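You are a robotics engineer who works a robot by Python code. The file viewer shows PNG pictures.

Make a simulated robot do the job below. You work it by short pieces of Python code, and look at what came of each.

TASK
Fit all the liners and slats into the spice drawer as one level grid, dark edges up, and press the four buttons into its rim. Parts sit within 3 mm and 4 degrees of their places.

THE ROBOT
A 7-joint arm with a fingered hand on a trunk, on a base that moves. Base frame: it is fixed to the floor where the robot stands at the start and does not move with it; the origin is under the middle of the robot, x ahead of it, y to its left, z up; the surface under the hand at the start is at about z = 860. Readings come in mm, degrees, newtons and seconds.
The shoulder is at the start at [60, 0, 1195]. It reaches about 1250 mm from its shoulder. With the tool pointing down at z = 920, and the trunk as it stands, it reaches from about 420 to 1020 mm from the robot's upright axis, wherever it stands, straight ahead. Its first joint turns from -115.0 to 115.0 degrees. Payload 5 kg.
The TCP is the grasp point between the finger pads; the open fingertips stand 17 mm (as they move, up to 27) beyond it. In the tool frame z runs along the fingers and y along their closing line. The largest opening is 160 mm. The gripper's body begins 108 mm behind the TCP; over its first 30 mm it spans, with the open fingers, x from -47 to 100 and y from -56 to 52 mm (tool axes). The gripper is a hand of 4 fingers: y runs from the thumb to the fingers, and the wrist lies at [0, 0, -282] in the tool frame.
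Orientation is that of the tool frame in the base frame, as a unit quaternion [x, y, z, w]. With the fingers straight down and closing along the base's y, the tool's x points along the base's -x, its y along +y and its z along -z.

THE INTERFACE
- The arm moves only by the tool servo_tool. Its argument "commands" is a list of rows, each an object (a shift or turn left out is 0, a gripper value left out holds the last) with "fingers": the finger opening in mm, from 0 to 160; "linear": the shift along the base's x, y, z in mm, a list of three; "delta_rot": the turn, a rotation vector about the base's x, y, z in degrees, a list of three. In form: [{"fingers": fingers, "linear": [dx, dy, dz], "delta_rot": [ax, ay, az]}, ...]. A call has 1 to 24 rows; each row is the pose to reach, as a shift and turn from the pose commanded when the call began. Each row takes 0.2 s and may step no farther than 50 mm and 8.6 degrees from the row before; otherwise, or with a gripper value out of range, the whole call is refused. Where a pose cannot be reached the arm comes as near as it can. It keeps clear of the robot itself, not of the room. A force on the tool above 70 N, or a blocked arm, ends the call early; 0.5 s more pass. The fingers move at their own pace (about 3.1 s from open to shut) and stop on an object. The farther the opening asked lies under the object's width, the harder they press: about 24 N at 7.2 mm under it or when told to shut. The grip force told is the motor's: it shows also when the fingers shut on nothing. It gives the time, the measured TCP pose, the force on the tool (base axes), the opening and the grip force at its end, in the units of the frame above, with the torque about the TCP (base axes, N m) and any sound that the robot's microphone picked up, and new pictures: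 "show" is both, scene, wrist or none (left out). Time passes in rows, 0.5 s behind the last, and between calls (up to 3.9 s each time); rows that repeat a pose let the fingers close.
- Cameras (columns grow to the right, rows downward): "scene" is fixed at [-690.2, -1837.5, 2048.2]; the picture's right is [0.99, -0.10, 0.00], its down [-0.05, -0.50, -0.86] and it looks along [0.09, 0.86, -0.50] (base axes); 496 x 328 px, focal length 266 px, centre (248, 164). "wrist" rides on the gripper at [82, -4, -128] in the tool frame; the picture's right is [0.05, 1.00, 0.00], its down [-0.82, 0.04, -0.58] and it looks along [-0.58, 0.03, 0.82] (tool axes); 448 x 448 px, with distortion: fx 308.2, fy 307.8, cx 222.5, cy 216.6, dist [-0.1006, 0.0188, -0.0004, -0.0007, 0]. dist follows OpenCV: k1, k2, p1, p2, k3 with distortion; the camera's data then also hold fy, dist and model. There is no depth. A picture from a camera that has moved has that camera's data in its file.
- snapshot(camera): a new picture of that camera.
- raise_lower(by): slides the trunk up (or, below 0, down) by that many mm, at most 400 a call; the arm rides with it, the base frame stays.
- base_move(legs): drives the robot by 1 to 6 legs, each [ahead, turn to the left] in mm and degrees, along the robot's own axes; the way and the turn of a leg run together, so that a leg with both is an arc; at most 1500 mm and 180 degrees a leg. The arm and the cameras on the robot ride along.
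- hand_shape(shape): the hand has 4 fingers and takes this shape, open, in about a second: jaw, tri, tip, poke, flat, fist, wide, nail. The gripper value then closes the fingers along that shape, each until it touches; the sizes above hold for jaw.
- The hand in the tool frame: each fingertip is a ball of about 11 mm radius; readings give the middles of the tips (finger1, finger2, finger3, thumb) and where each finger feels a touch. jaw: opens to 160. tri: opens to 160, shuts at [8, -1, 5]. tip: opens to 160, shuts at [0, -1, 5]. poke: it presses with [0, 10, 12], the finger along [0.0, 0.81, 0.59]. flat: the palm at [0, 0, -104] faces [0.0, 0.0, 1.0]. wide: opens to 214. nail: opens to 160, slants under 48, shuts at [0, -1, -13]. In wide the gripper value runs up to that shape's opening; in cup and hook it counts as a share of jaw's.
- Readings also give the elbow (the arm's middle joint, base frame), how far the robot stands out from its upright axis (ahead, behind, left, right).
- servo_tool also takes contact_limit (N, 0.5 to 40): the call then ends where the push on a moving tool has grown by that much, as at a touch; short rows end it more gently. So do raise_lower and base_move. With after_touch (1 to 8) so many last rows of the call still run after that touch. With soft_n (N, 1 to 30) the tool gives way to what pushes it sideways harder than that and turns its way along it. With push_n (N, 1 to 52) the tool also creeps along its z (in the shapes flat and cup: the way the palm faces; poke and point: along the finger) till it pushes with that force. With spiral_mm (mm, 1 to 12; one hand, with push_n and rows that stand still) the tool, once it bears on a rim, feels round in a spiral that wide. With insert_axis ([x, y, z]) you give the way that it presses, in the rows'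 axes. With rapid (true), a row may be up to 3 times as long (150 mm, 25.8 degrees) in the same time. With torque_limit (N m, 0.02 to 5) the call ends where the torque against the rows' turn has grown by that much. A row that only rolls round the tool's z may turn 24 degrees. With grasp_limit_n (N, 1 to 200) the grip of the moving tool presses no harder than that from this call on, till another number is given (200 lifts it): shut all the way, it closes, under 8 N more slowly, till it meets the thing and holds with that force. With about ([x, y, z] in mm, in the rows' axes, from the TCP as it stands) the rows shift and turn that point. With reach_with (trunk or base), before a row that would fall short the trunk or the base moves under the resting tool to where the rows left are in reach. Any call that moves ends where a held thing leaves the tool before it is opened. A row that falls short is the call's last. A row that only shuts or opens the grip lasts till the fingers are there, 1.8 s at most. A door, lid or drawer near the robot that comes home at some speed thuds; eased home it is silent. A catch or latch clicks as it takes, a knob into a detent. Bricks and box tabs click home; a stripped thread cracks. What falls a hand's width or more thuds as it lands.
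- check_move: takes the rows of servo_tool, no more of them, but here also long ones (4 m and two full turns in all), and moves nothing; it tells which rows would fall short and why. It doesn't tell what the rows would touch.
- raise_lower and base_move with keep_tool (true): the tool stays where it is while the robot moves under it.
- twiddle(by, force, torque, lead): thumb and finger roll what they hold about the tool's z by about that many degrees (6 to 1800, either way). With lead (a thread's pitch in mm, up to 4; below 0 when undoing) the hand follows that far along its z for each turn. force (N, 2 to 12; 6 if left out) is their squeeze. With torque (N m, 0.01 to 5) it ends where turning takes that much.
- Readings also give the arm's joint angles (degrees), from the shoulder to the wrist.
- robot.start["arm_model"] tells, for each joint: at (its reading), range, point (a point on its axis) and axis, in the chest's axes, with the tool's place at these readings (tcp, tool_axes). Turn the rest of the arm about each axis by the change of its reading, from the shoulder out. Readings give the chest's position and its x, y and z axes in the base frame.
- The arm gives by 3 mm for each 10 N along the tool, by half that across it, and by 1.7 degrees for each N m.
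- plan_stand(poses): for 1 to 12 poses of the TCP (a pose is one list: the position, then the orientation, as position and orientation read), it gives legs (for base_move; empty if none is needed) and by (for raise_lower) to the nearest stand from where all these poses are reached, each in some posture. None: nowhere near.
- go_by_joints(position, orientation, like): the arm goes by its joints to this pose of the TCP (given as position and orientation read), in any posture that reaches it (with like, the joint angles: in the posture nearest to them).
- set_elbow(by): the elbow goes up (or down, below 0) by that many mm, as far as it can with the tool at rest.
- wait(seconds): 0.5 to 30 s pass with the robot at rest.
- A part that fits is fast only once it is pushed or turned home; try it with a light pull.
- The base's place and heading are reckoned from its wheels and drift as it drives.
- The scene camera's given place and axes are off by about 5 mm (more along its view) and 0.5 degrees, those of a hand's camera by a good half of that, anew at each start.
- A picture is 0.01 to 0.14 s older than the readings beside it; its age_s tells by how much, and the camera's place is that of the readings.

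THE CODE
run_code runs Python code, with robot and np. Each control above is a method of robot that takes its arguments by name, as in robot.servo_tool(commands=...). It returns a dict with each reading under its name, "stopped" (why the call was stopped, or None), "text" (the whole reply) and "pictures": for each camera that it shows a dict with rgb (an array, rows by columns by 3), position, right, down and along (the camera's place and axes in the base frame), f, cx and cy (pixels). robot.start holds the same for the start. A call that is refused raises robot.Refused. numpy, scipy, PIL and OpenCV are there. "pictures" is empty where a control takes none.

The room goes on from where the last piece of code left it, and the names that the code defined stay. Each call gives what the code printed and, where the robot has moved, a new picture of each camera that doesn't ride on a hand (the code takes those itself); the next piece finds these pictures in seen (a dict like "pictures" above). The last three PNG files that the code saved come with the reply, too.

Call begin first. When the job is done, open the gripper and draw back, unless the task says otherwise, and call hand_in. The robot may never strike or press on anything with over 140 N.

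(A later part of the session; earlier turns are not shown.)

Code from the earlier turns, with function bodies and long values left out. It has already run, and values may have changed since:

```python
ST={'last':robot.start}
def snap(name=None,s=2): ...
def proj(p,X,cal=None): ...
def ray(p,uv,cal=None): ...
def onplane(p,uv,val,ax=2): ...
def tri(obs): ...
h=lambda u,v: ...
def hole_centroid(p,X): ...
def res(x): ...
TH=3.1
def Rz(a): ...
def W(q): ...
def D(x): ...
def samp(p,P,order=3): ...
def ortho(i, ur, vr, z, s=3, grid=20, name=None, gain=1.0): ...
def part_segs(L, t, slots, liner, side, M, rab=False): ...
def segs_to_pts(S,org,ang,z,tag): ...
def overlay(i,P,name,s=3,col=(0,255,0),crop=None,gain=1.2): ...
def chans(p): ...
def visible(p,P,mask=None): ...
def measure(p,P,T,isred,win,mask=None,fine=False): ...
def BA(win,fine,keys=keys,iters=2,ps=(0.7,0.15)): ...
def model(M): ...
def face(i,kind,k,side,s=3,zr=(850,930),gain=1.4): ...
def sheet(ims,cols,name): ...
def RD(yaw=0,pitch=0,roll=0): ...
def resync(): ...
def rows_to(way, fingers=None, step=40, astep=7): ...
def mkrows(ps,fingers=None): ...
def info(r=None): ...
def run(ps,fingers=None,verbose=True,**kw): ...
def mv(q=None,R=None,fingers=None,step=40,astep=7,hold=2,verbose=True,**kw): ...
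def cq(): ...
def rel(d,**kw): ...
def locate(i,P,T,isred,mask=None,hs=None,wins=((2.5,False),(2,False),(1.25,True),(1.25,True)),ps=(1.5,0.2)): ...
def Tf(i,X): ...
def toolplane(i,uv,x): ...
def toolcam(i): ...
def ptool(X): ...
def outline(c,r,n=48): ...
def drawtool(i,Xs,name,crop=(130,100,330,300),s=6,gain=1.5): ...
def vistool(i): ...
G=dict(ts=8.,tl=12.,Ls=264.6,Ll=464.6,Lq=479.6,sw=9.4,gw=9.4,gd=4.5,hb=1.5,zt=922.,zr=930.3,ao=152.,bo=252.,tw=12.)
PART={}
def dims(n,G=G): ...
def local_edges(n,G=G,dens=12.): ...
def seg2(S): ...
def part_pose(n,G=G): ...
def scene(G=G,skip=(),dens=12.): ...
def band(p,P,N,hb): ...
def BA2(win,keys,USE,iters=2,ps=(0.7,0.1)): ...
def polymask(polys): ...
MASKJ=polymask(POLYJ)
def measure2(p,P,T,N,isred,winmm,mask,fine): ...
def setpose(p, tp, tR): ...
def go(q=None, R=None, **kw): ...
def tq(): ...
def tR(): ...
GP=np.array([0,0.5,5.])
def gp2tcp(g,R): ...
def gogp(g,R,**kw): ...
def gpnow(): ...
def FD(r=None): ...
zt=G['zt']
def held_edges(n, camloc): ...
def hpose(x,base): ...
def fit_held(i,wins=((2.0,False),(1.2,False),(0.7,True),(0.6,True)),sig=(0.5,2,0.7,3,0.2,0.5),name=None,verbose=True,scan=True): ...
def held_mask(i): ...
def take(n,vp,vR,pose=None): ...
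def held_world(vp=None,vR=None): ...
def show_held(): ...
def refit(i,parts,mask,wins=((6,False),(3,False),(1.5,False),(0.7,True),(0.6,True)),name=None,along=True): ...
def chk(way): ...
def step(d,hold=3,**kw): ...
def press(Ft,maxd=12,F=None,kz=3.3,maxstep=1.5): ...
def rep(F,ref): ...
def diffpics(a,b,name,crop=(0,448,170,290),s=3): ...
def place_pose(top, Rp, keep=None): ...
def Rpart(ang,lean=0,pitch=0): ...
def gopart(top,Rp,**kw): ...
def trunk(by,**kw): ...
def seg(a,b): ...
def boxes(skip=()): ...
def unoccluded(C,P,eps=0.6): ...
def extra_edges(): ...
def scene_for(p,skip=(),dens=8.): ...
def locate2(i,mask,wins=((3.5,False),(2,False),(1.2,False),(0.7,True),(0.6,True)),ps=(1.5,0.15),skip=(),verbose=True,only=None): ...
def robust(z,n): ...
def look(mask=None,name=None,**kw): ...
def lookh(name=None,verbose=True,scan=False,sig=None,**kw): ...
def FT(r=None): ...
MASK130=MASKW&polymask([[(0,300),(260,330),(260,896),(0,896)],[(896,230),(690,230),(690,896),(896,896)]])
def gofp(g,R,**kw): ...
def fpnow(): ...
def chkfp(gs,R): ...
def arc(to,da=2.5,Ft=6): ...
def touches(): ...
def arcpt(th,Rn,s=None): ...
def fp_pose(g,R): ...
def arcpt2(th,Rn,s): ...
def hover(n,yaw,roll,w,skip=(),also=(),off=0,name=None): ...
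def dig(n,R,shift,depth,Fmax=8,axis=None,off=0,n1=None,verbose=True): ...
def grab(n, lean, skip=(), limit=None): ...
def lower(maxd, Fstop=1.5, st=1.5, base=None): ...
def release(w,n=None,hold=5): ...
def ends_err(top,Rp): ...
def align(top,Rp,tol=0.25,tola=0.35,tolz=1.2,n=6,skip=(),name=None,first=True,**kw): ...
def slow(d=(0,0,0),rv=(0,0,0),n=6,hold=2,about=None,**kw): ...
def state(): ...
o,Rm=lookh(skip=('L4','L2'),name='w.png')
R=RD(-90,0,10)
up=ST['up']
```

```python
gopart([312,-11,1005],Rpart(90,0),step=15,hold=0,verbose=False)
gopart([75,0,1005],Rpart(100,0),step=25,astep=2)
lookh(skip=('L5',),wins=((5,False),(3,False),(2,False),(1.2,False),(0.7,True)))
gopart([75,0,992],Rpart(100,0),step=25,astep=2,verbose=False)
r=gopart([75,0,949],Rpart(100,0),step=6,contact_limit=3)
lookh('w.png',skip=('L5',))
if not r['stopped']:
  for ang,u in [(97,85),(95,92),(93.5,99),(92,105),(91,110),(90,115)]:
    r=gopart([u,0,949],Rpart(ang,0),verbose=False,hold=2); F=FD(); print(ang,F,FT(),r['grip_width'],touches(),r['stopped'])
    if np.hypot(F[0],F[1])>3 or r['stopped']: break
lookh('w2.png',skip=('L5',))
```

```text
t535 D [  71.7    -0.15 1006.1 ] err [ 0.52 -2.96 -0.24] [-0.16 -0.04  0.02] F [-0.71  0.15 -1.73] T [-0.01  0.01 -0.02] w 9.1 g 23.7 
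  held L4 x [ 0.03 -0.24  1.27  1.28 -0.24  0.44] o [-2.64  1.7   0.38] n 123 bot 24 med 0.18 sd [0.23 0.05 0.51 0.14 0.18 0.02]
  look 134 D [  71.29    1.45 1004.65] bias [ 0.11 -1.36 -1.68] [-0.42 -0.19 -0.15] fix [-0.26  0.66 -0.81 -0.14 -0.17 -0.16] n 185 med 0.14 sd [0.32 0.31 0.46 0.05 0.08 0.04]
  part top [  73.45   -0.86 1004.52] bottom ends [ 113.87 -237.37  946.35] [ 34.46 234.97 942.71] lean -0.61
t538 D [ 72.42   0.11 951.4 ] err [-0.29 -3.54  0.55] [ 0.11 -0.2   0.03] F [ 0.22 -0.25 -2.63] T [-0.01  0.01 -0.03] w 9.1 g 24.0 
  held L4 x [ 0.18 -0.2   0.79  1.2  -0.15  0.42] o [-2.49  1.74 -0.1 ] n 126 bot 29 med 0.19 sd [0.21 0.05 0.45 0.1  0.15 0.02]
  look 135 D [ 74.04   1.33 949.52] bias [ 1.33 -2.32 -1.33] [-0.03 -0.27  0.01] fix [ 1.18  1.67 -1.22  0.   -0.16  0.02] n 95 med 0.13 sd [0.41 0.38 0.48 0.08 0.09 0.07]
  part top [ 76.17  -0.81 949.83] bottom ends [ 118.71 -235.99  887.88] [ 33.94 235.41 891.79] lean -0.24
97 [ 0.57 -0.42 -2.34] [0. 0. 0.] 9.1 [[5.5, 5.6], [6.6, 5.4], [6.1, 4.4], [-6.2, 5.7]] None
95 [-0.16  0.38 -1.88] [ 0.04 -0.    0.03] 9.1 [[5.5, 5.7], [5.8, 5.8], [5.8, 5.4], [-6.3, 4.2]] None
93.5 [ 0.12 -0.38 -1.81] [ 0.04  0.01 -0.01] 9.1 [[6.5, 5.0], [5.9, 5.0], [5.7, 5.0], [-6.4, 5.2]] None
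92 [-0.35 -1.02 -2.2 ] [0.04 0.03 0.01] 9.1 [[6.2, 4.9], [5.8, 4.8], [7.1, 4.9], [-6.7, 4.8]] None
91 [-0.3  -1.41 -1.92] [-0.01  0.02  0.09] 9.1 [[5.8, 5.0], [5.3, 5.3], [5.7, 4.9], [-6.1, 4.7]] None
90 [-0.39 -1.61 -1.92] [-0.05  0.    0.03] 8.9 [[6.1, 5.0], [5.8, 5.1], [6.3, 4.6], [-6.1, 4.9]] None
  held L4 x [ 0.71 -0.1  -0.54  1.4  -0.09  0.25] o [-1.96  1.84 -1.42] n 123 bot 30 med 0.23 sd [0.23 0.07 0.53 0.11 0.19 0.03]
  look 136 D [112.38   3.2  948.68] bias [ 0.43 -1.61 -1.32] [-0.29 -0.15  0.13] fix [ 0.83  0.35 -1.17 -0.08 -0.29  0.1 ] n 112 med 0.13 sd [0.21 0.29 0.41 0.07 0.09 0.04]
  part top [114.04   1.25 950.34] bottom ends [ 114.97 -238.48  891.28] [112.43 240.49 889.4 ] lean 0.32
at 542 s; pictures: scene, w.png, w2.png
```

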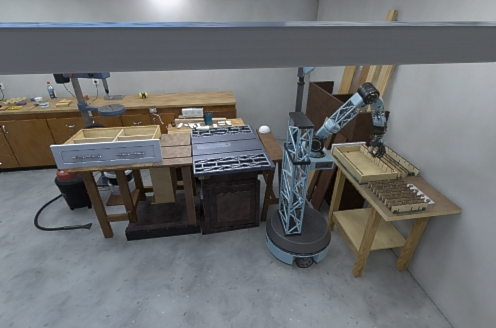

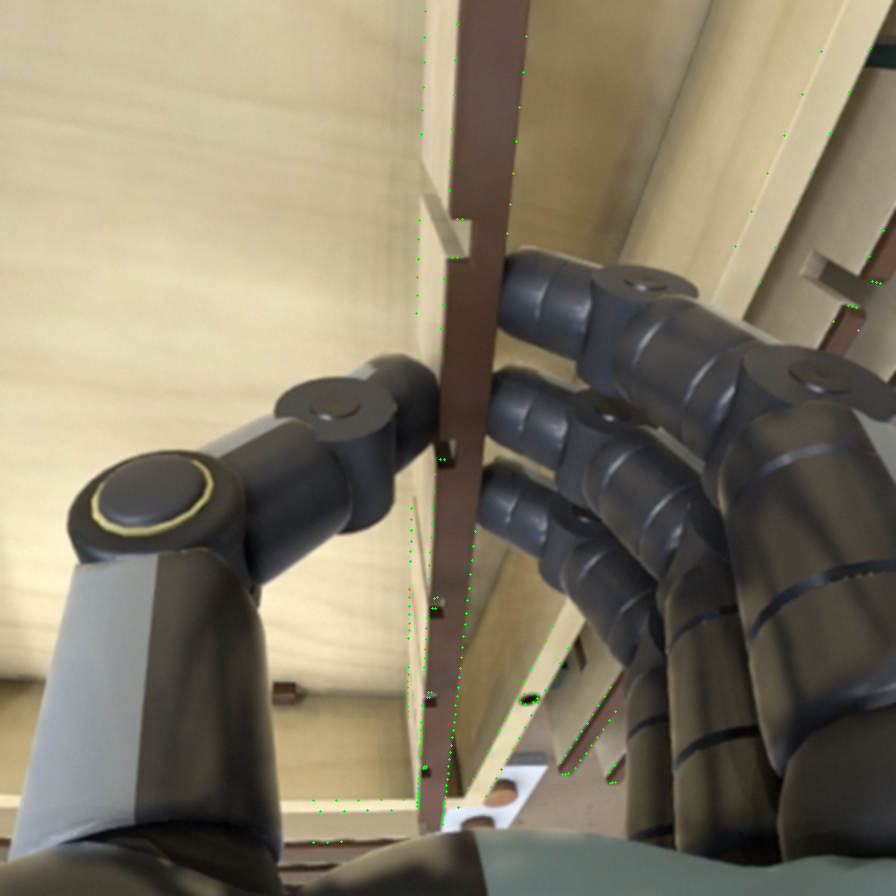

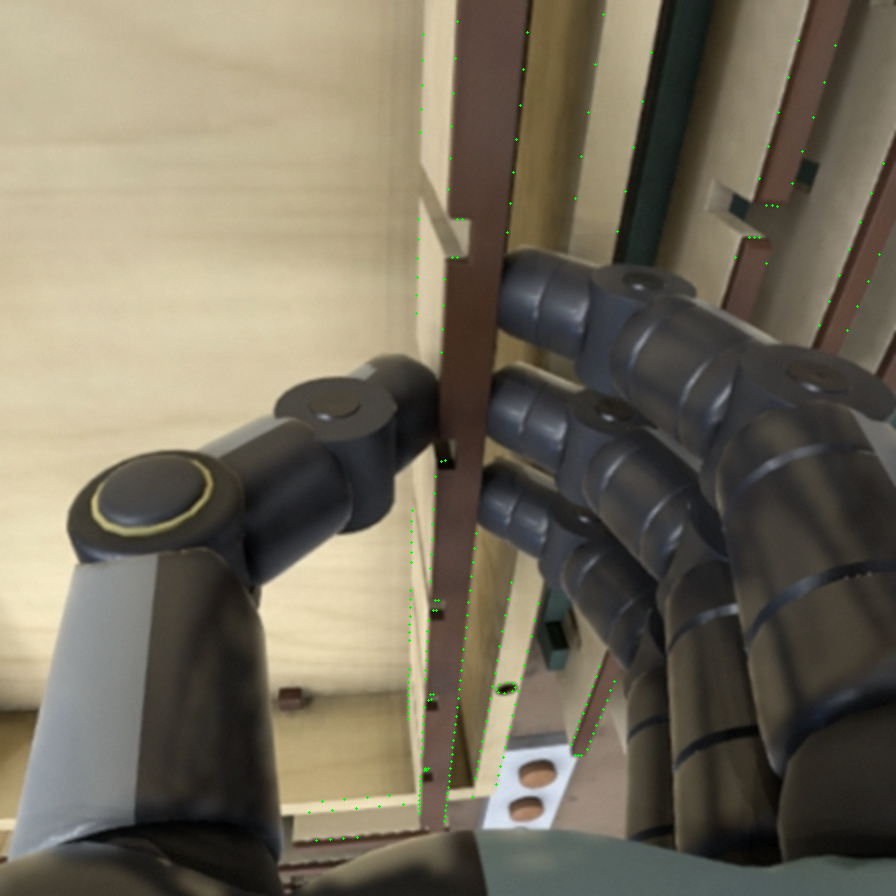

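```python
gopart([130,0,949.5],Rpart(90,0),step=4); lookh(skip=('L5',))
gopart([132.5,0,949],Rpart(90,0),step=2,verbose=False)
for k in range(8):
    F=step([0.7,0,0]); print(F,FT())
    if F[0]<-1.5: break
lower(5,1.5,st=1,base=-2.0)
lookh('w.png',skip=('L5',))
```

```text
t544 D [127.79   1.82 948.4 ] err [-0.14 -1.76 -0.77] [ 0.09 -0.18 -0.16] F [-0.43  0.03 -0.11] T [ 0.04 -0.03  0.03] w 8.9 g 24.4 
  held L4 x [-0.16 -0.45  2.05  1.   -1.14  0.21] o [-2.83  1.49  1.16] n 132 bot 33 med 0.19 sd [0.25 0.05 0.55 0.1  0.21 0.02]
  look 137 D [128.96   2.15 948.14] bias [ 1.03 -1.42 -1.03] [-0.   -0.17 -0.12] fix [ 0.74  0.79  0.41 -0.03  0.01  0.  ] n 111 med 0.12 sd [0.22 0.25 0.38 0.06 0.09 0.04]
  part top [130.58  -0.68 947.17] bottom ends [ 129.53 -240.94  890.36] [132.47 237.99 884.  ] lean -0.41
[-0.21 -0.27 -2.15] [-0.01 -0.03  0.  ]
[-0.24 -0.22 -1.85] [ 0.    0.02 -0.02]
[-0.17 -0.42 -1.81] [-0.   -0.01 -0.05]
[-0.56  0.   -2.23] [-0.01  0.01 -0.03]
[-2.68  0.54 -1.74] [ 0.02  0.05 -0.01]
lowered 2 [-3.67 -0.35  1.18] [-0.08  0.04 -0.02] [[5.4, 4.8], [4.6, 5.1], [6.0, 8.4], [-7.2, 4.7]]
  held L4 x [ 0.06 -0.71  1.16  1.42 -0.51  0.41] o [-2.61  1.23  0.27] n 126 bot 30 med 0.23 sd [0.25 0.06 0.56 0.1  0.19 0.02]
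  look 138 D [133.28   2.28 948.9 ] bias [-0.07 -1.95 -0.15] [-0.22 -0.    0.05] fix [ 0.47  0.11 -1.17  0.07  0.1   0.1 ] n 113 med 0.12 sd [0.22 0.25 0.39 0.06 0.09 0.04]
  part top [134.55  -0.32 948.74] bottom ends [ 134.12 -239.35  886.96] [133.77 239.61 890.52] lean 0.58
at 550 s; pictures: scene, w.png
```

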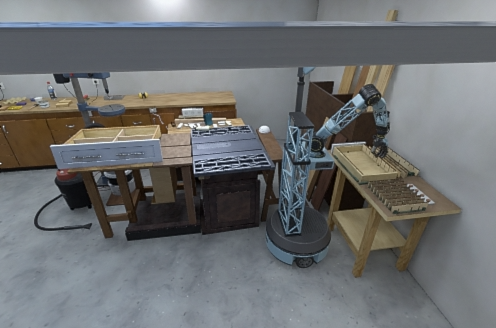

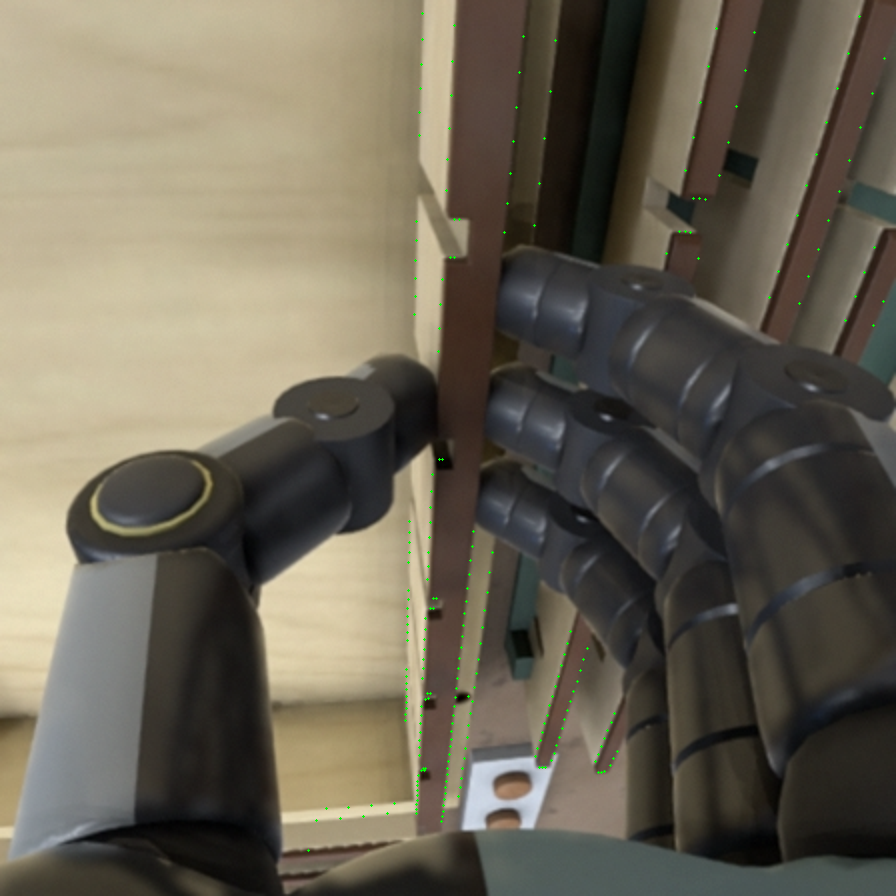

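```python
F=step([-0.4,0,0.8]); print(F)
release(14,hold=6); print([l for l in ST['last']['text'].split('\n') if 'sound' in l or 'hear' in l])
PART['L4']['where']='drawer'; PART['L4']['pose']=(np.array([134.,0,930.4]),Rz(90))
snap('w2.png')
rel([0,0,20],step=5,hold=0,verbose=False)
go([70,0,1040],RD(-90,15,0),fingers=130,hold=10)
look(mask=MASK130,skip=('L5','L4'),wins=((5,False),(3,False),(2,False),(1.2,False),(0.7,True)))
refit(ST['pic'],['L4','L5'],MASK130,wins=((4,False),(1.5,False),(0.7,True),(0.6,True)),name='w.png')
ortho(ST['pic'],(90,160),(-260,140),930.4,3.5,10,name='w3.png')
```

```text
[-3.93 -0.45  0.21]
released 14.3 [-0.34 -0.01 -0.48] []
[]
t558 D [  70.16    0.94 1039.5 ] err [ 0.09 -1.01 -0.65] [-0.01  0.14  0.15] F [-0.25  0.23  0.21] T [0.01 0.03 0.02] w 129.3 g 0.1 
  look 140 D [  70.19    0.99 1040.64] bias [ 0.12 -0.95  0.49] [-0.13  0.2   0.26] fix [ 1.34  2.45 -0.   -0.13  0.07 -0.04] n 200 med 0.12 sd [0.33 0.55 0.33 0.08 0.07 0.04]
  refit L4 [132.02   1.04 930.4 ] ang 90.48 n 121 med 0.23
  refit L5 [355.27  -0.01 923.81] ang 90.02 n 0 med 0.00
at 558 s; pictures: scene, w2.png, w.png, w3.png
```

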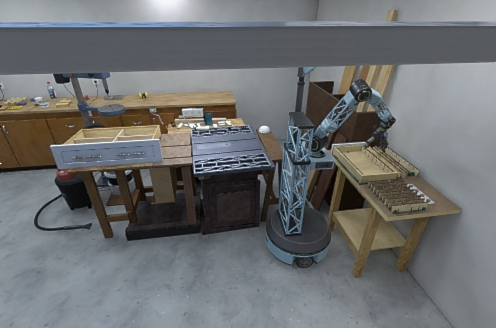

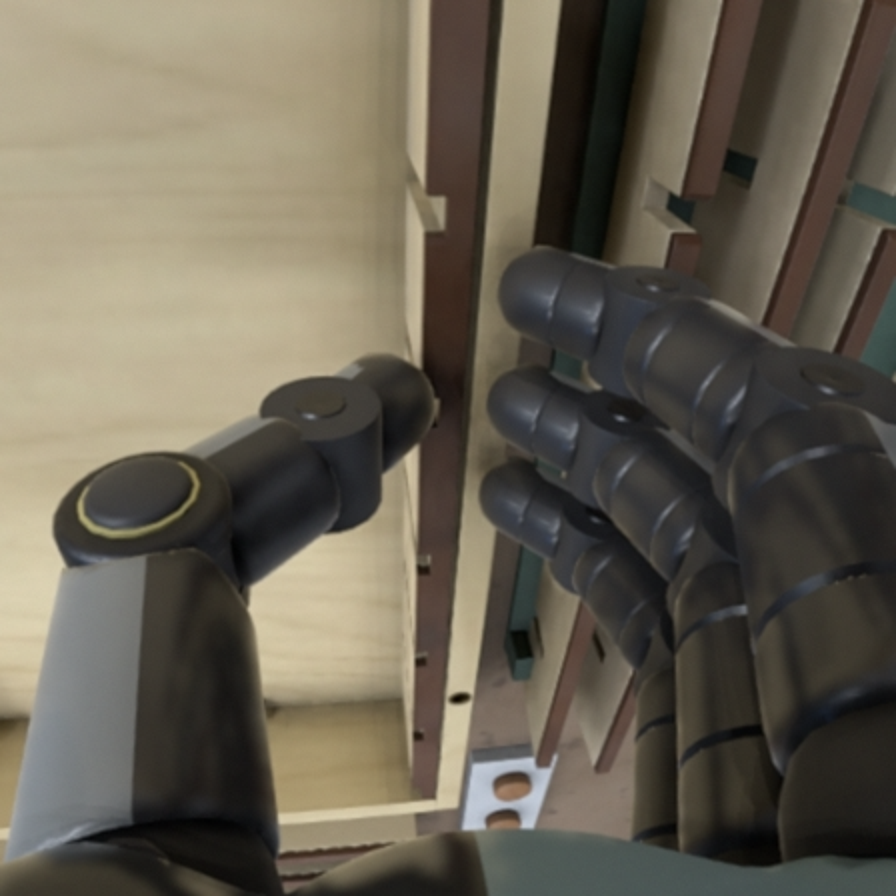

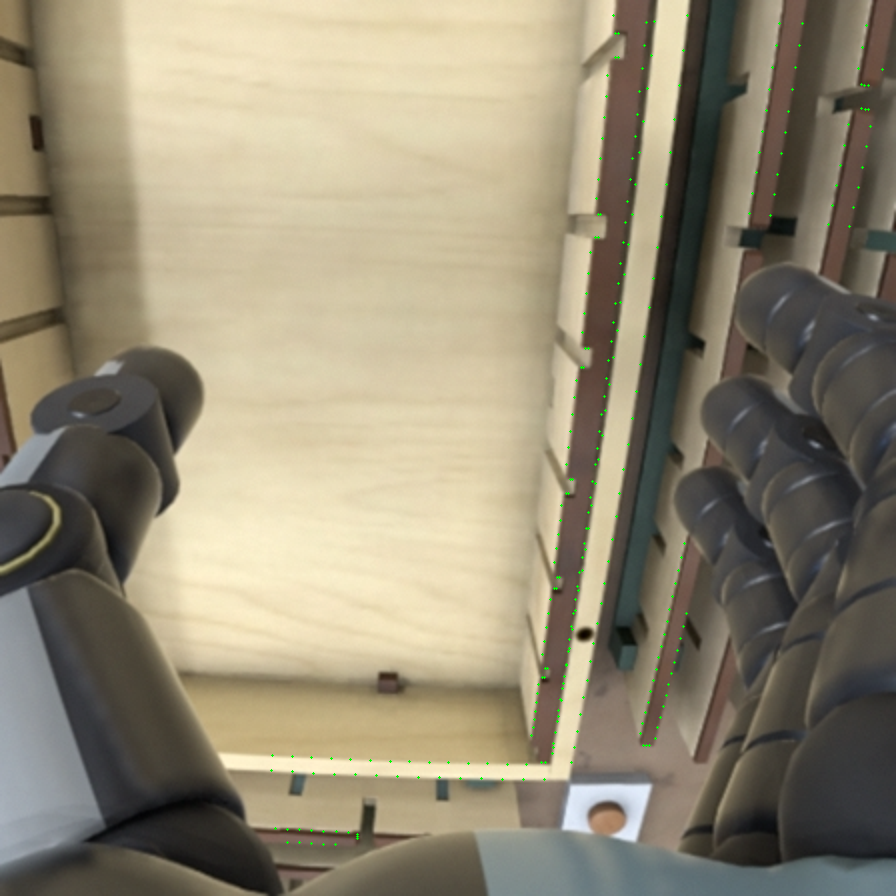

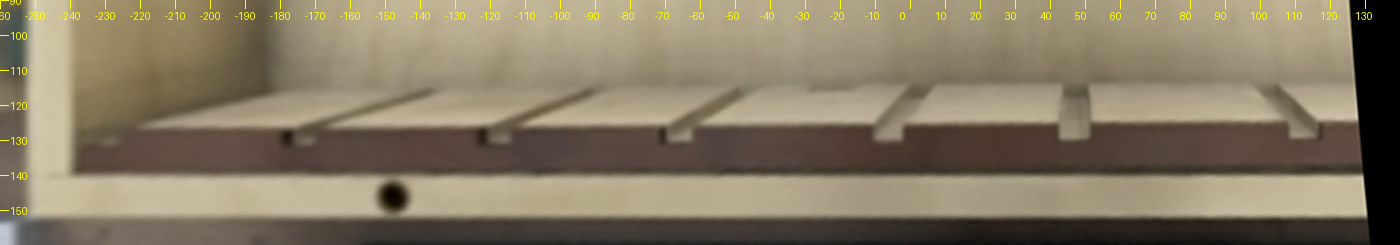

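```python
TP=np.array([0,-78.3,4.3])
def gopt(g,R,PT,**kw): return go(np.array(g,float)-R.apply(PT)@Rz(TH),R,**kw)
def ptnow(PT): return tq()+tR().apply(PT)@Rz(TH)
def push(dirv,Fmax,maxd,st=1.0,PT=TP):
    dirv=np.array(dirv,float); tot=0
    while tot<maxd:
        F=step(dirv*st,hold=2); tot+=st
        if -F@dirv>Fmax: break
    print('pushed',tot,ptnow(PT),F,touches()); return F
Rt_=RD(-90,0,27)
gopt([95,85,960],Rt_,TP); look(mask=MASK130,skip=('L5','L4'))
r=gopt([103,85,892],Rt_,TP,step=10,contact_limit=4)
push([1,0,0],7,20)
rel([-10,0,0],hold=0,verbose=False); gopt([105,-95,892],Rt_,TP,step=20,contact_limit=4)
push([1,0,0],7,20)
rel([-12,0,0],hold=0,verbose=False); rel([0,0,70],hold=0,verbose=False)
go([70,70,1040],RD(-90,15,0),hold=3)
look(mask=MASK130,skip=('L5','L4'),wins=((5,False),(3,False),(2,False),(1.2,False),(0.7,True)))
refit(ST['pic'],['L4'],MASK130,wins=((4,False),(1.5,False),(0.7,True),(0.6,True)),name='w.png')
ortho(ST['pic'],(90,160),(-260,220),930.4,3,10,name='w3.png')
```

```text
t560 D [161.54  83.21 998.6 ] err [-1.15 -2.74 -0.29] [-0.15  0.11 -0.34] F [ 0.66 -0.25 -0.03] T [-0.02 -0.01  0.05] w 129.4 g 0.1 
  look 141 D [162.57  84.03 998.03] bias [-0.12 -1.93 -0.86] [-0.15  0.32 -0.23] fix [ 1.13  1.57 -1.09 -0.06  0.17 -0.04] n 419 med 0.13 sd [0.19 0.19 0.35 0.04 0.08 0.02]
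t563 D [171.03  84.5  930.5 ] err [ 0.09 -2.42 -1.74] [-0.14  0.25 -0.24] F [ 0.19 -0.39 -0.39] T [-0.02 -0.03  0.  ] w 129.4 g 0.1 
pushed 18.0 [121.  85. 892.] [-8.89 -1.81  0.9 ] [None, None, None, [-70.4, 9.3]]
t585 D [174.52 -93.25 932.1 ] err [ 1.59 -0.17 -0.14] [-0.14  0.25 -0.24] F [0.05 0.52 0.37] T [0.   0.   0.02] w 129.6 g 0.0 
pushed 15.0 [120. -95. 892.] [-7.12 -0.39  2.12] [None, None, None, [-69.4, 8.8]]
t599 D [  70.07   69.64 1039.4 ] err [-0.04 -2.29 -1.46] [-0.36  0.07 -0.09] F [-0.55  0.61  0.39] T [-0.01  0.02  0.  ] w 130.1 g 0.0 
  look 142 D [  70.96   70.06 1039.26] bias [ 0.84 -1.87 -1.6 ] [-0.44  0.06  0.05] fix [ 1.61  1.42 -0.21 -0.11  0.07 -0.  ] n 209 med 0.11 sd [0.33 0.52 0.43 0.07 0.08 0.04]
  refit L4 [134.06   0.49 930.4 ] ang 90.01 n 178 med 0.13
at 599 s; pictures: scene, w.png, w3.png
```

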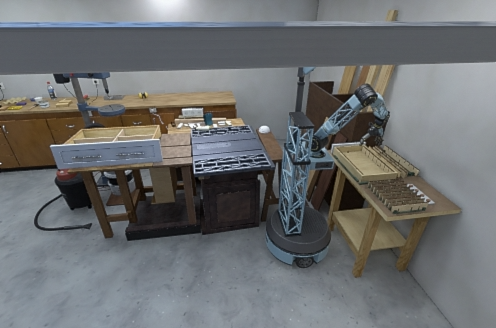

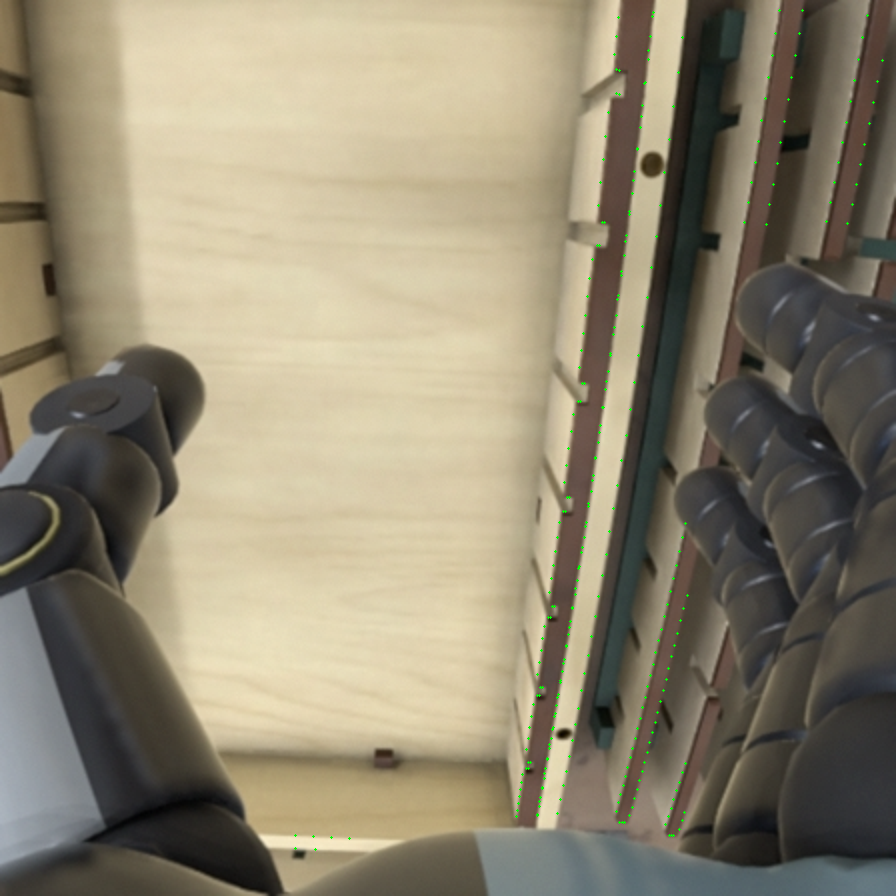

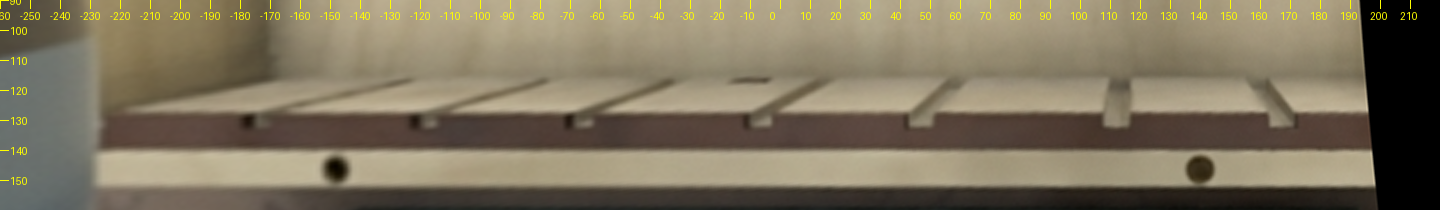

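```python
PART['L4']['pose']=(np.array([134.,0.4,930.4]),Rz(90))
go([30,-200,1070],RD(-135,0,0),fingers=13,hold=0,verbose=False)
go([0,-450,1050],RD(-180,0,4),hold=8)
R=hover('S6',-180,4,13,name='w.png')
```

```text
t604 D [   1.7  -447.72 1050.2 ] err [ 2.54  0.41 -1.4 ] [-0.11 -0.07 -0.07] F [-0.08 -0.19  0.03] T [ 0.02 -0.01 -0.04] w 13.9 g 0.0 
  look 143 D [   1.75 -533.29 1000.36] bias [2.72 0.1  0.  ] [-0.04  0.01 -0.05] fix [ 0.78  0.66 -0.42 -0.1   0.1  -0.09] n 167 med 0.13 sd [0.3  0.3  0.13 0.07 0.07 0.04]
  look 144 D [   0.01 -534.19  949.36] bias [2.86 1.17 0.6 ] [-0.01  0.09 -0.14] fix [-0.05 -0.68 -1.29  0.    0.04 -0.04] n 136 med 0.16 sd [0.18 0.23 0.1  0.07 0.05 0.03]
  refit S6 [  -0.28 -536.1   923.81] ang -0.09 n 67 med 0.13
[65.7, 37.4, 29.8, 101.3, -29.0, 46.0, 65.9] [216.5, -293.4, 1513.8] [651.0, 310.0, 350.0, 550.0]
at 606 s; pictures: scene, w.png
```

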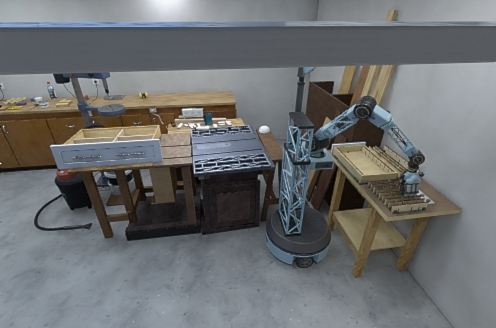

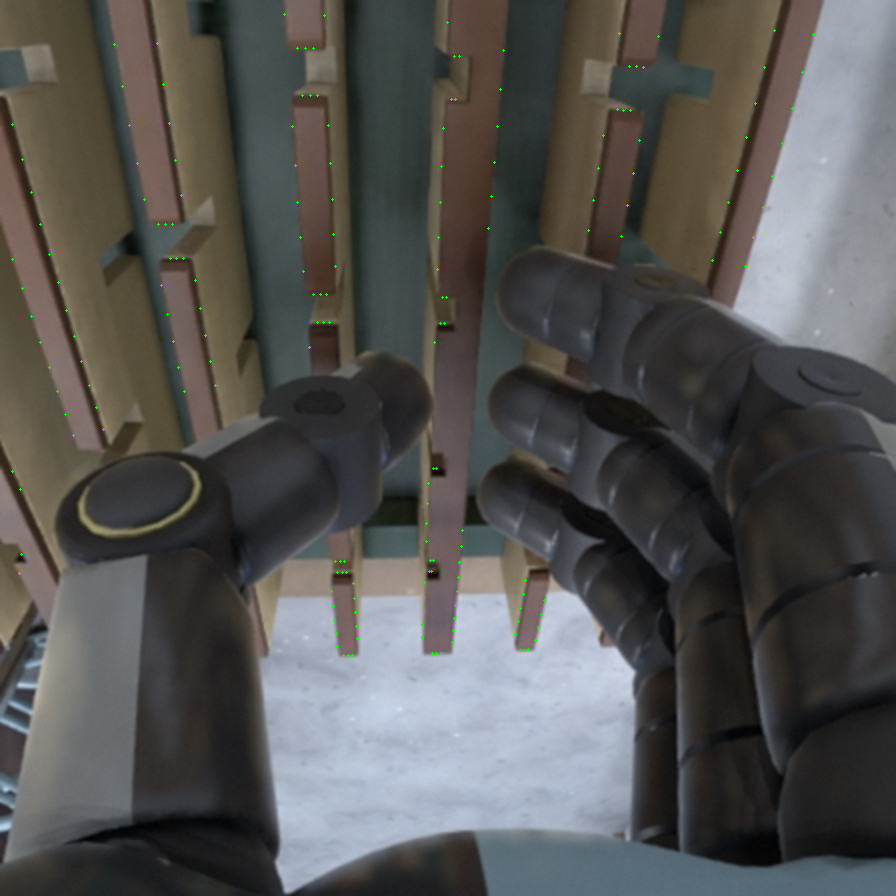

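```python
def dig2(n,R,depth,Fmax=10,off=0,w=None,verbose=True):
    o,Rm=part_pose(n); g=o+Rm@[off,0,0]; ref=g.copy(); b=Rm[:,1]
    gogp(g+[0,0,10],R,verbose=False); F=FD()
    def down(Ft,F):
        for k in range(25):
            d=gpnow()[2]-ref[2]+depth+max(F[2],0)/3.3
            if F[2]>Ft-0.7 or d<0.3: break
            F=step([0,0,-min(2,d,max(0.5,(Ft-F[2])/3.3))],hold=2)
        return F
    F=down(3,F); rep(F,ref)
    if w: mv(fingers=w,hold=5,verbose=False); F=FD()
    for s,Ft in [(1.5,4),(-3,5),(3,6),(-3,7),(1.5,Fmax)]:
        F=step(b*s,hold=2); F=down(Ft,F)
        if verbose: rep(F,ref)
    for k in range(3):
        if abs(F@b)<1.5: break
        F=step(b*np.clip(F@b/3,-1,1),hold=2); F=down(Fmax,F)
    rep(F,ref); return F
F=dig2('S6',R,5,w=12)
b=ST['bias']; look(name='w.png',skip=('S5','S6','S7')); print('GP true',D(ST['vis'][0])+ST['vis'][1].apply(GP)@Rz(TH)); ST['bias']=b
```

```text
[-0.   -0.   -0.56] [-0.35  1.48  2.36] 13.7 [(35.3, 3.7), (35.4, 3.7), None, (-32.4, 0.0)]
[ 0.    1.5  -3.33] [ 0.45 -1.52  4.19] 11.3 [(36.0, 1.8), (35.5, 1.6), None, (-35.1, -2.1)]
[-0.   -1.5  -3.33] [-0.86  2.53  5.68] 12.5 [(35.0, 1.4), (33.9, 2.0), None, (-36.0, -3.6)]
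[ 0.    1.5  -3.33] [-0.06  0.52  5.42] 12.5 [(36.9, 2.8), (36.9, 1.7), None, (-34.4, -3.1)]
[-0.   -1.5  -3.33] [-2.04  4.33  6.39] 12.6 [(36.2, 2.0), (36.0, 2.3), None, (-36.1, -3.0)]
[-0.    0.   -4.63] [-1.    1.4   9.65] 11.7 [(36.7, 1.1), (36.4, 2.1), None, (-34.7, -3.2)]
[-0.    0.   -4.63] [-1.    1.4   9.65] 11.7 [(36.7, 1.1), (36.4, 2.1), None, (-34.7, -3.2)]
  look 145 D [  -2.01 -534.83  925.89] bias [1.13 1.59 2.36] [-0.22 -0.13 -0.22] fix [ 0.25  0.79  0.22  0.03  0.1  -0.02] n 50 med 0.17 sd [0.27 0.3  0.12 0.1  0.09 0.07]
GP true [  -1.99 -535.69  920.94]
at 627 s; pictures: scene, w.png
```

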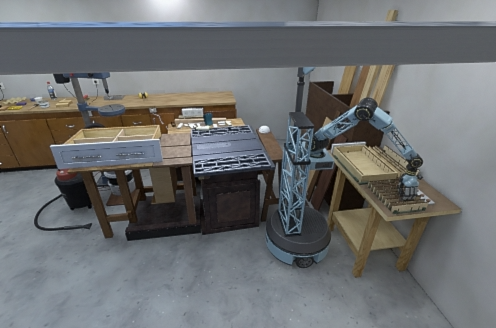

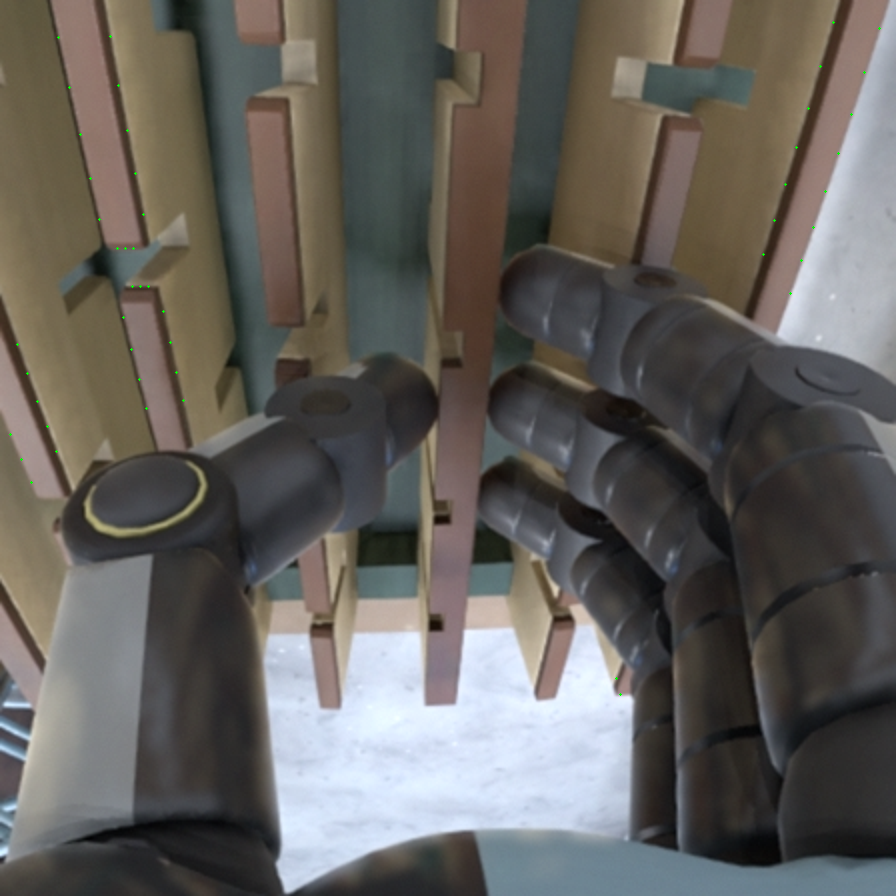

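```python
ref=np.array([G['S6u'],G['S6v'],zt])
mv(fingers=10,hold=5,verbose=False); F=press(15); rep(F,ref)
grab('S6',0,skip=('S5','S7'))
for k in range(5): F=step([0,0,6],step=3,hold=1); print(F,touches())
lookh('w.png',scan=True,skip=('S5','S7'))
```

```text
[-0.    0.   -8.52] [-1.09  3.08 14.41] 10.3 [(30.9, 2.4), (32.6, 1.4), None, (-23.2, 0.1)]
closed 9.7 23.9 [[14.3, 3.7], [14.0, 4.1], [5.9, 5.2], [-6.0, 4.1]] [-1.22  2.74 12.35]
  look 146 D [  -1.73 -535.65  923.3 ] bias [1.41 0.77 3.65] [-0.79 -0.21 -0.28] fix [ 1.34 -0.85 -0.58 -0.01  0.1   0.02] n 47 med 0.16 sd [0.28 0.3  0.12 0.1  0.09 0.08]
in hand [ 1.46  1.75 -0.36] up [0. 0. 1.]
[-0.11  1.71 -0.1 ] [[9.2, 3.5], [8.9, 4.6], [5.9, 5.0], [-5.9, 4.1]]
[ 0.29 -0.12 -0.6 ] [[5.6, 5.1], [6.2, 4.2], [6.4, 4.6], [-6.0, 3.9]]
[ 0.16 -0.71 -1.1 ] [[6.0, 4.7], [5.6, 5.1], [5.8, 4.4], [-5.9, 3.8]]
[-0.29  0.12 -0.5 ] [[6.5, 5.2], [5.3, 5.4], [6.5, 4.6], [-6.4, 4.4]]
[ 0.28 -0.32 -1.2 ] [[6.5, 5.5], [5.8, 5.3], [6.3, 5.1], [-6.3, 4.1]]
  held S6 x [ 0.2  -0.45 -0.49  0.27 -0.25  0.14] o [ 1.66  1.29 -0.85] n 77 bot 14 med 0.13 sd [0.11 0.05 0.31 0.12 0.17 0.04]
  look 147 D [  -1.95 -535.01  948.34] bias [ 1.19  1.41 -1.3 ] [-0.01  0.19 -0.26] fix [ 1.27 -0.48 -1.24 -0.05 -0.02 -0.02] n 64 med 0.13 sd [0.35 0.33 0.12 0.1  0.11 0.07]
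  part top [  -0.29 -536.24  949.27] bottom ends [-132.97 -534.63  890.76] [ 131.05 -535.62  887.81] lean 1.06
at 638 s; pictures: scene, w.png
```

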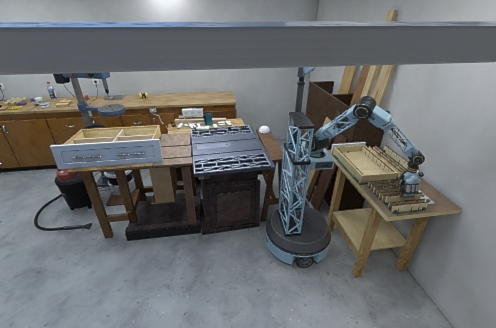

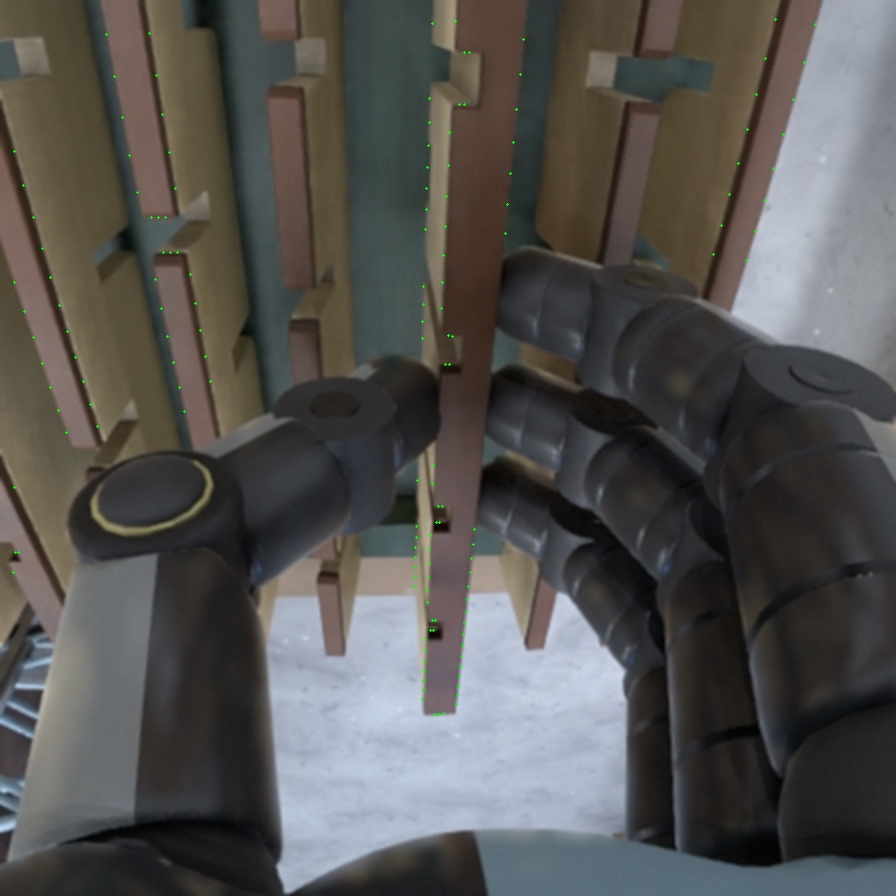

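```python
def dirty(*ns):
    ST.setdefault('dirty',set()).update(ns)
def SK(*extra): return tuple(ST.get('dirty',()))+tuple(extra)
dirty('S5','S7','L5')
gopart([0,-536,1005],Rpart(0,0),step=15,hold=0,verbose=False)
gopart([0,-232,1005],Rpart(0,0),step=30); lookh(skip=SK(),wins=((5,False),(3,False),(2,False),(1.2,False),(0.7,True)))
align([0,-233.7,995],Rpart(0),tol=0.5,tola=0.4,n=3,skip=SK(),name='w.png'); lookh(skip=SK())
```

```text
t642 D [  -4.08 -232.59 1006.5 ] err [-1.24 -0.39  1.17] [-0.    0.31 -0.01] F [ 0.05  0.5  -0.82] T [-0.01 -0.02 -0.02] w 9.0 g 23.5 
  held S6 x [ 0.12 -0.58  7.64  0.39 -0.02  0.28] o [1.57 1.17 7.28] n 67 bot 18 med 0.20 sd [0.11 0.06 0.45 0.11 0.19 0.04]
  look 148 D [  -3.29 -232.8  1004.65] bias [-0.45 -0.6  -0.68] [-0.22  0.32  0.08] fix [ 0.04  0.05 -1.73 -0.21 -0.06 -0.06] n 82 med 0.17 sd [0.58 0.39 0.49 0.08 0.11 0.1 ]
  part top [  -1.65 -234.62  997.51] bottom ends [-133.56 -235.21  937.27] [ 130.48 -234.22  937.75] lean -0.09
  align 0 along 0.48 across [-0.43  0.47] z [2.19 2.39] lean -0.24 hx [ 0.22 -0.71  5.11  0.2  -0.11  0.32]
  align 1 along 0.63 across [ 1.49 -0.14] z [0.9  0.35] lean 0.17 hx [ 0.32 -0.74  4.48  0.11 -0.36  0.32]
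  align 2 along 1.01 across [ 1.84 -0.13] z [0.68 0.4 ] lean 0.18 hx [ 0.31 -0.7   4.36  0.09 -0.29  0.34]
  held S6 x [ 0.29 -0.68  4.39  0.05 -0.27  0.36] o [1.75 1.07 4.04] n 72 bot 17 med 0.24 sd [0.12 0.07 0.42 0.13 0.23 0.04]
  look 152 D [  -0.72 -231.64  999.42] bias [ 1.65  0.42 -0.48] [ 0.19  0.2  -0.44] fix [ 0.3  -0.52 -0.97 -0.14 -0.01 -0.09] n 82 med 0.20 sd [0.51 0.4  0.43 0.08 0.11 0.08]
  part top [   1.06 -233.04  995.5 ] bottom ends [-131.   -231.83  935.62] [ 133.02 -233.96  935.38] lean 0.13
at 645 s; pictures: scene, w.png
```

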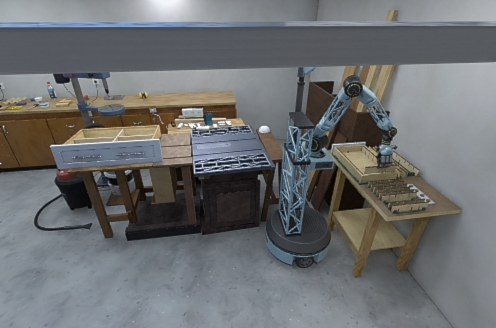

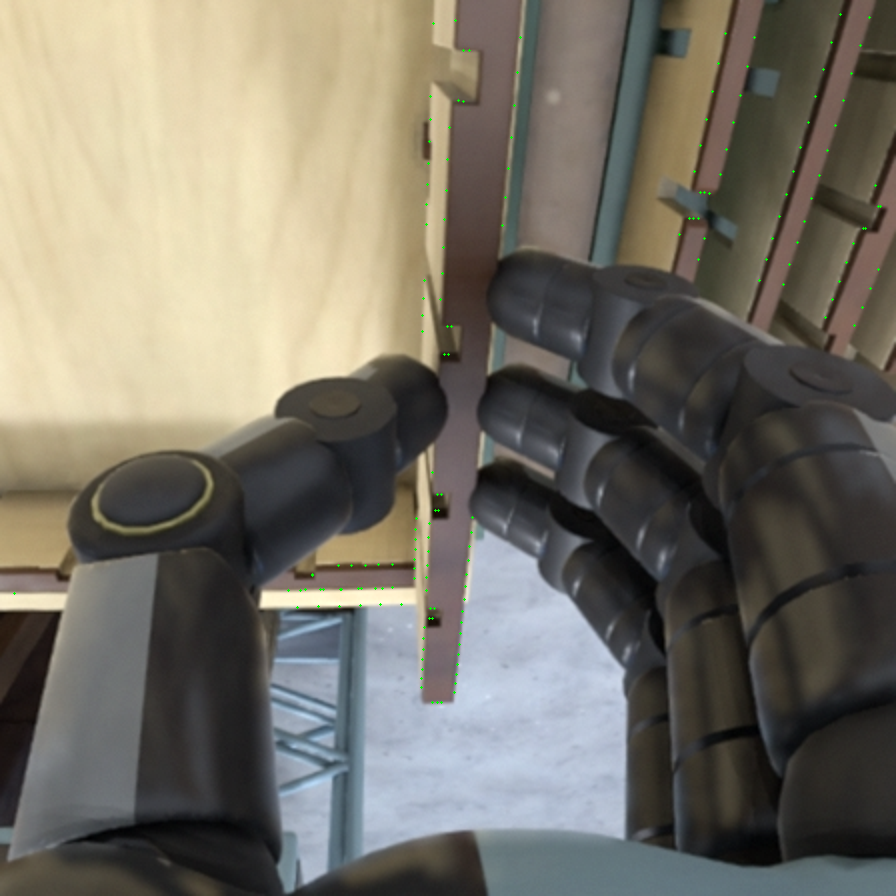

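```python
print(touches(),ST['last']['grip_width'])
gopart([0,-245,991.5],Rpart(0),step=5,hold=1,verbose=False)
lower(5,1.8,st=1.2,base=-1.2)
r=mv(fingers=12.5,hold=4,verbose=False); print(r['grip_width'],FD(),touches())
F=step([0,0,-7.5],step=2); print(F,touches())
r=mv(fingers=0,hold=5,verbose=False); print(r['grip_width'],r['grasp_force'],FD(),touches())
o,Rm=hpose(ST['hx'],ST['hbase']); ST['hbase']=(o+[0,0,-8.],Rm); ST['hx']=np.zeros(6)
lookh('w2.png',skip=SK(),sig=(0.5,2,2,3,0.4,0.5))
step([0,0,5],step=2); lookh('w.png',skip=SK(),sig=(0.5,2,2,3,0.4,0.5))
```

```text
[[5.8, 4.7], [5.9, 5.2], [5.9, 4.9], [-5.8, 4.1]] 9.0
lowered 1.2 [-0.58 -0.11  1.16] [ 0.    0.   -0.01] [[6.6, 5.0], [5.8, 5.4], [6.3, 5.3], [-5.8, 3.9]]
11.5 [-0.2  -0.15  1.59] [[5.7, 5.3], [6.6, 4.1], [6.0, 5.2], [-5.5, 5.1]]
[-0.29 -0.27  0.41] [[6.3, 5.2], [6.5, 5.0], [6.0, 4.9], [-6.2, 3.9]]
10.1 24.4 [-0.23  0.    0.05] [[7.3, 5.3], [7.6, 5.2], [7.3, 5.3], [-5.4, 4.3]]
  held S6 x [ 0.57  1.19 -1.    0.68  0.01  0.2 ] o [ 2.32  2.26 -4.97] n 45 bot 9 med 0.11 sd [0.1  0.09 0.29 0.2  0.15 0.07]
  look 153 D [  -2.7  -244.4   984.95] bias [ 0.75 -0.38 -2.25] [-0.15  0.05 -0.11] fix [ 0.04  0.07 -1.49 -0.1   0.04  0.08] n 75 med 0.20 sd [0.5  0.39 0.48 0.09 0.11 0.1 ]
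  part top [  -0.42 -246.18  990.12] bottom ends [-132.26 -246.13  929.73] [ 131.77 -245.5   930.52] lean 0.35
  held S6 x [ 0.6   1.96 -0.6   0.08 -0.2  -0.51] o [ 2.34  3.03 -4.56] n 69 bot 5 med 0.13 sd [0.1  0.05 0.31 0.24 0.16 0.04]
  look 154 D [  -2.5  -243.81  989.34] bias [ 0.95  0.21 -2.86] [-0.13  0.13 -0.05] fix [ 1.06 -0.1  -0.79 -0.15 -0.01  0.08] n 79 med 0.17 sd [0.49 0.37 0.47 0.08 0.11 0.1 ]
  part top [  -0.17 -246.39  994.18] bottom ends [-132.35 -248.69  934.59] [ 131.65 -244.61  933.78] lean -0.24
at 653 s; pictures: scene, w2.png, w.png
```

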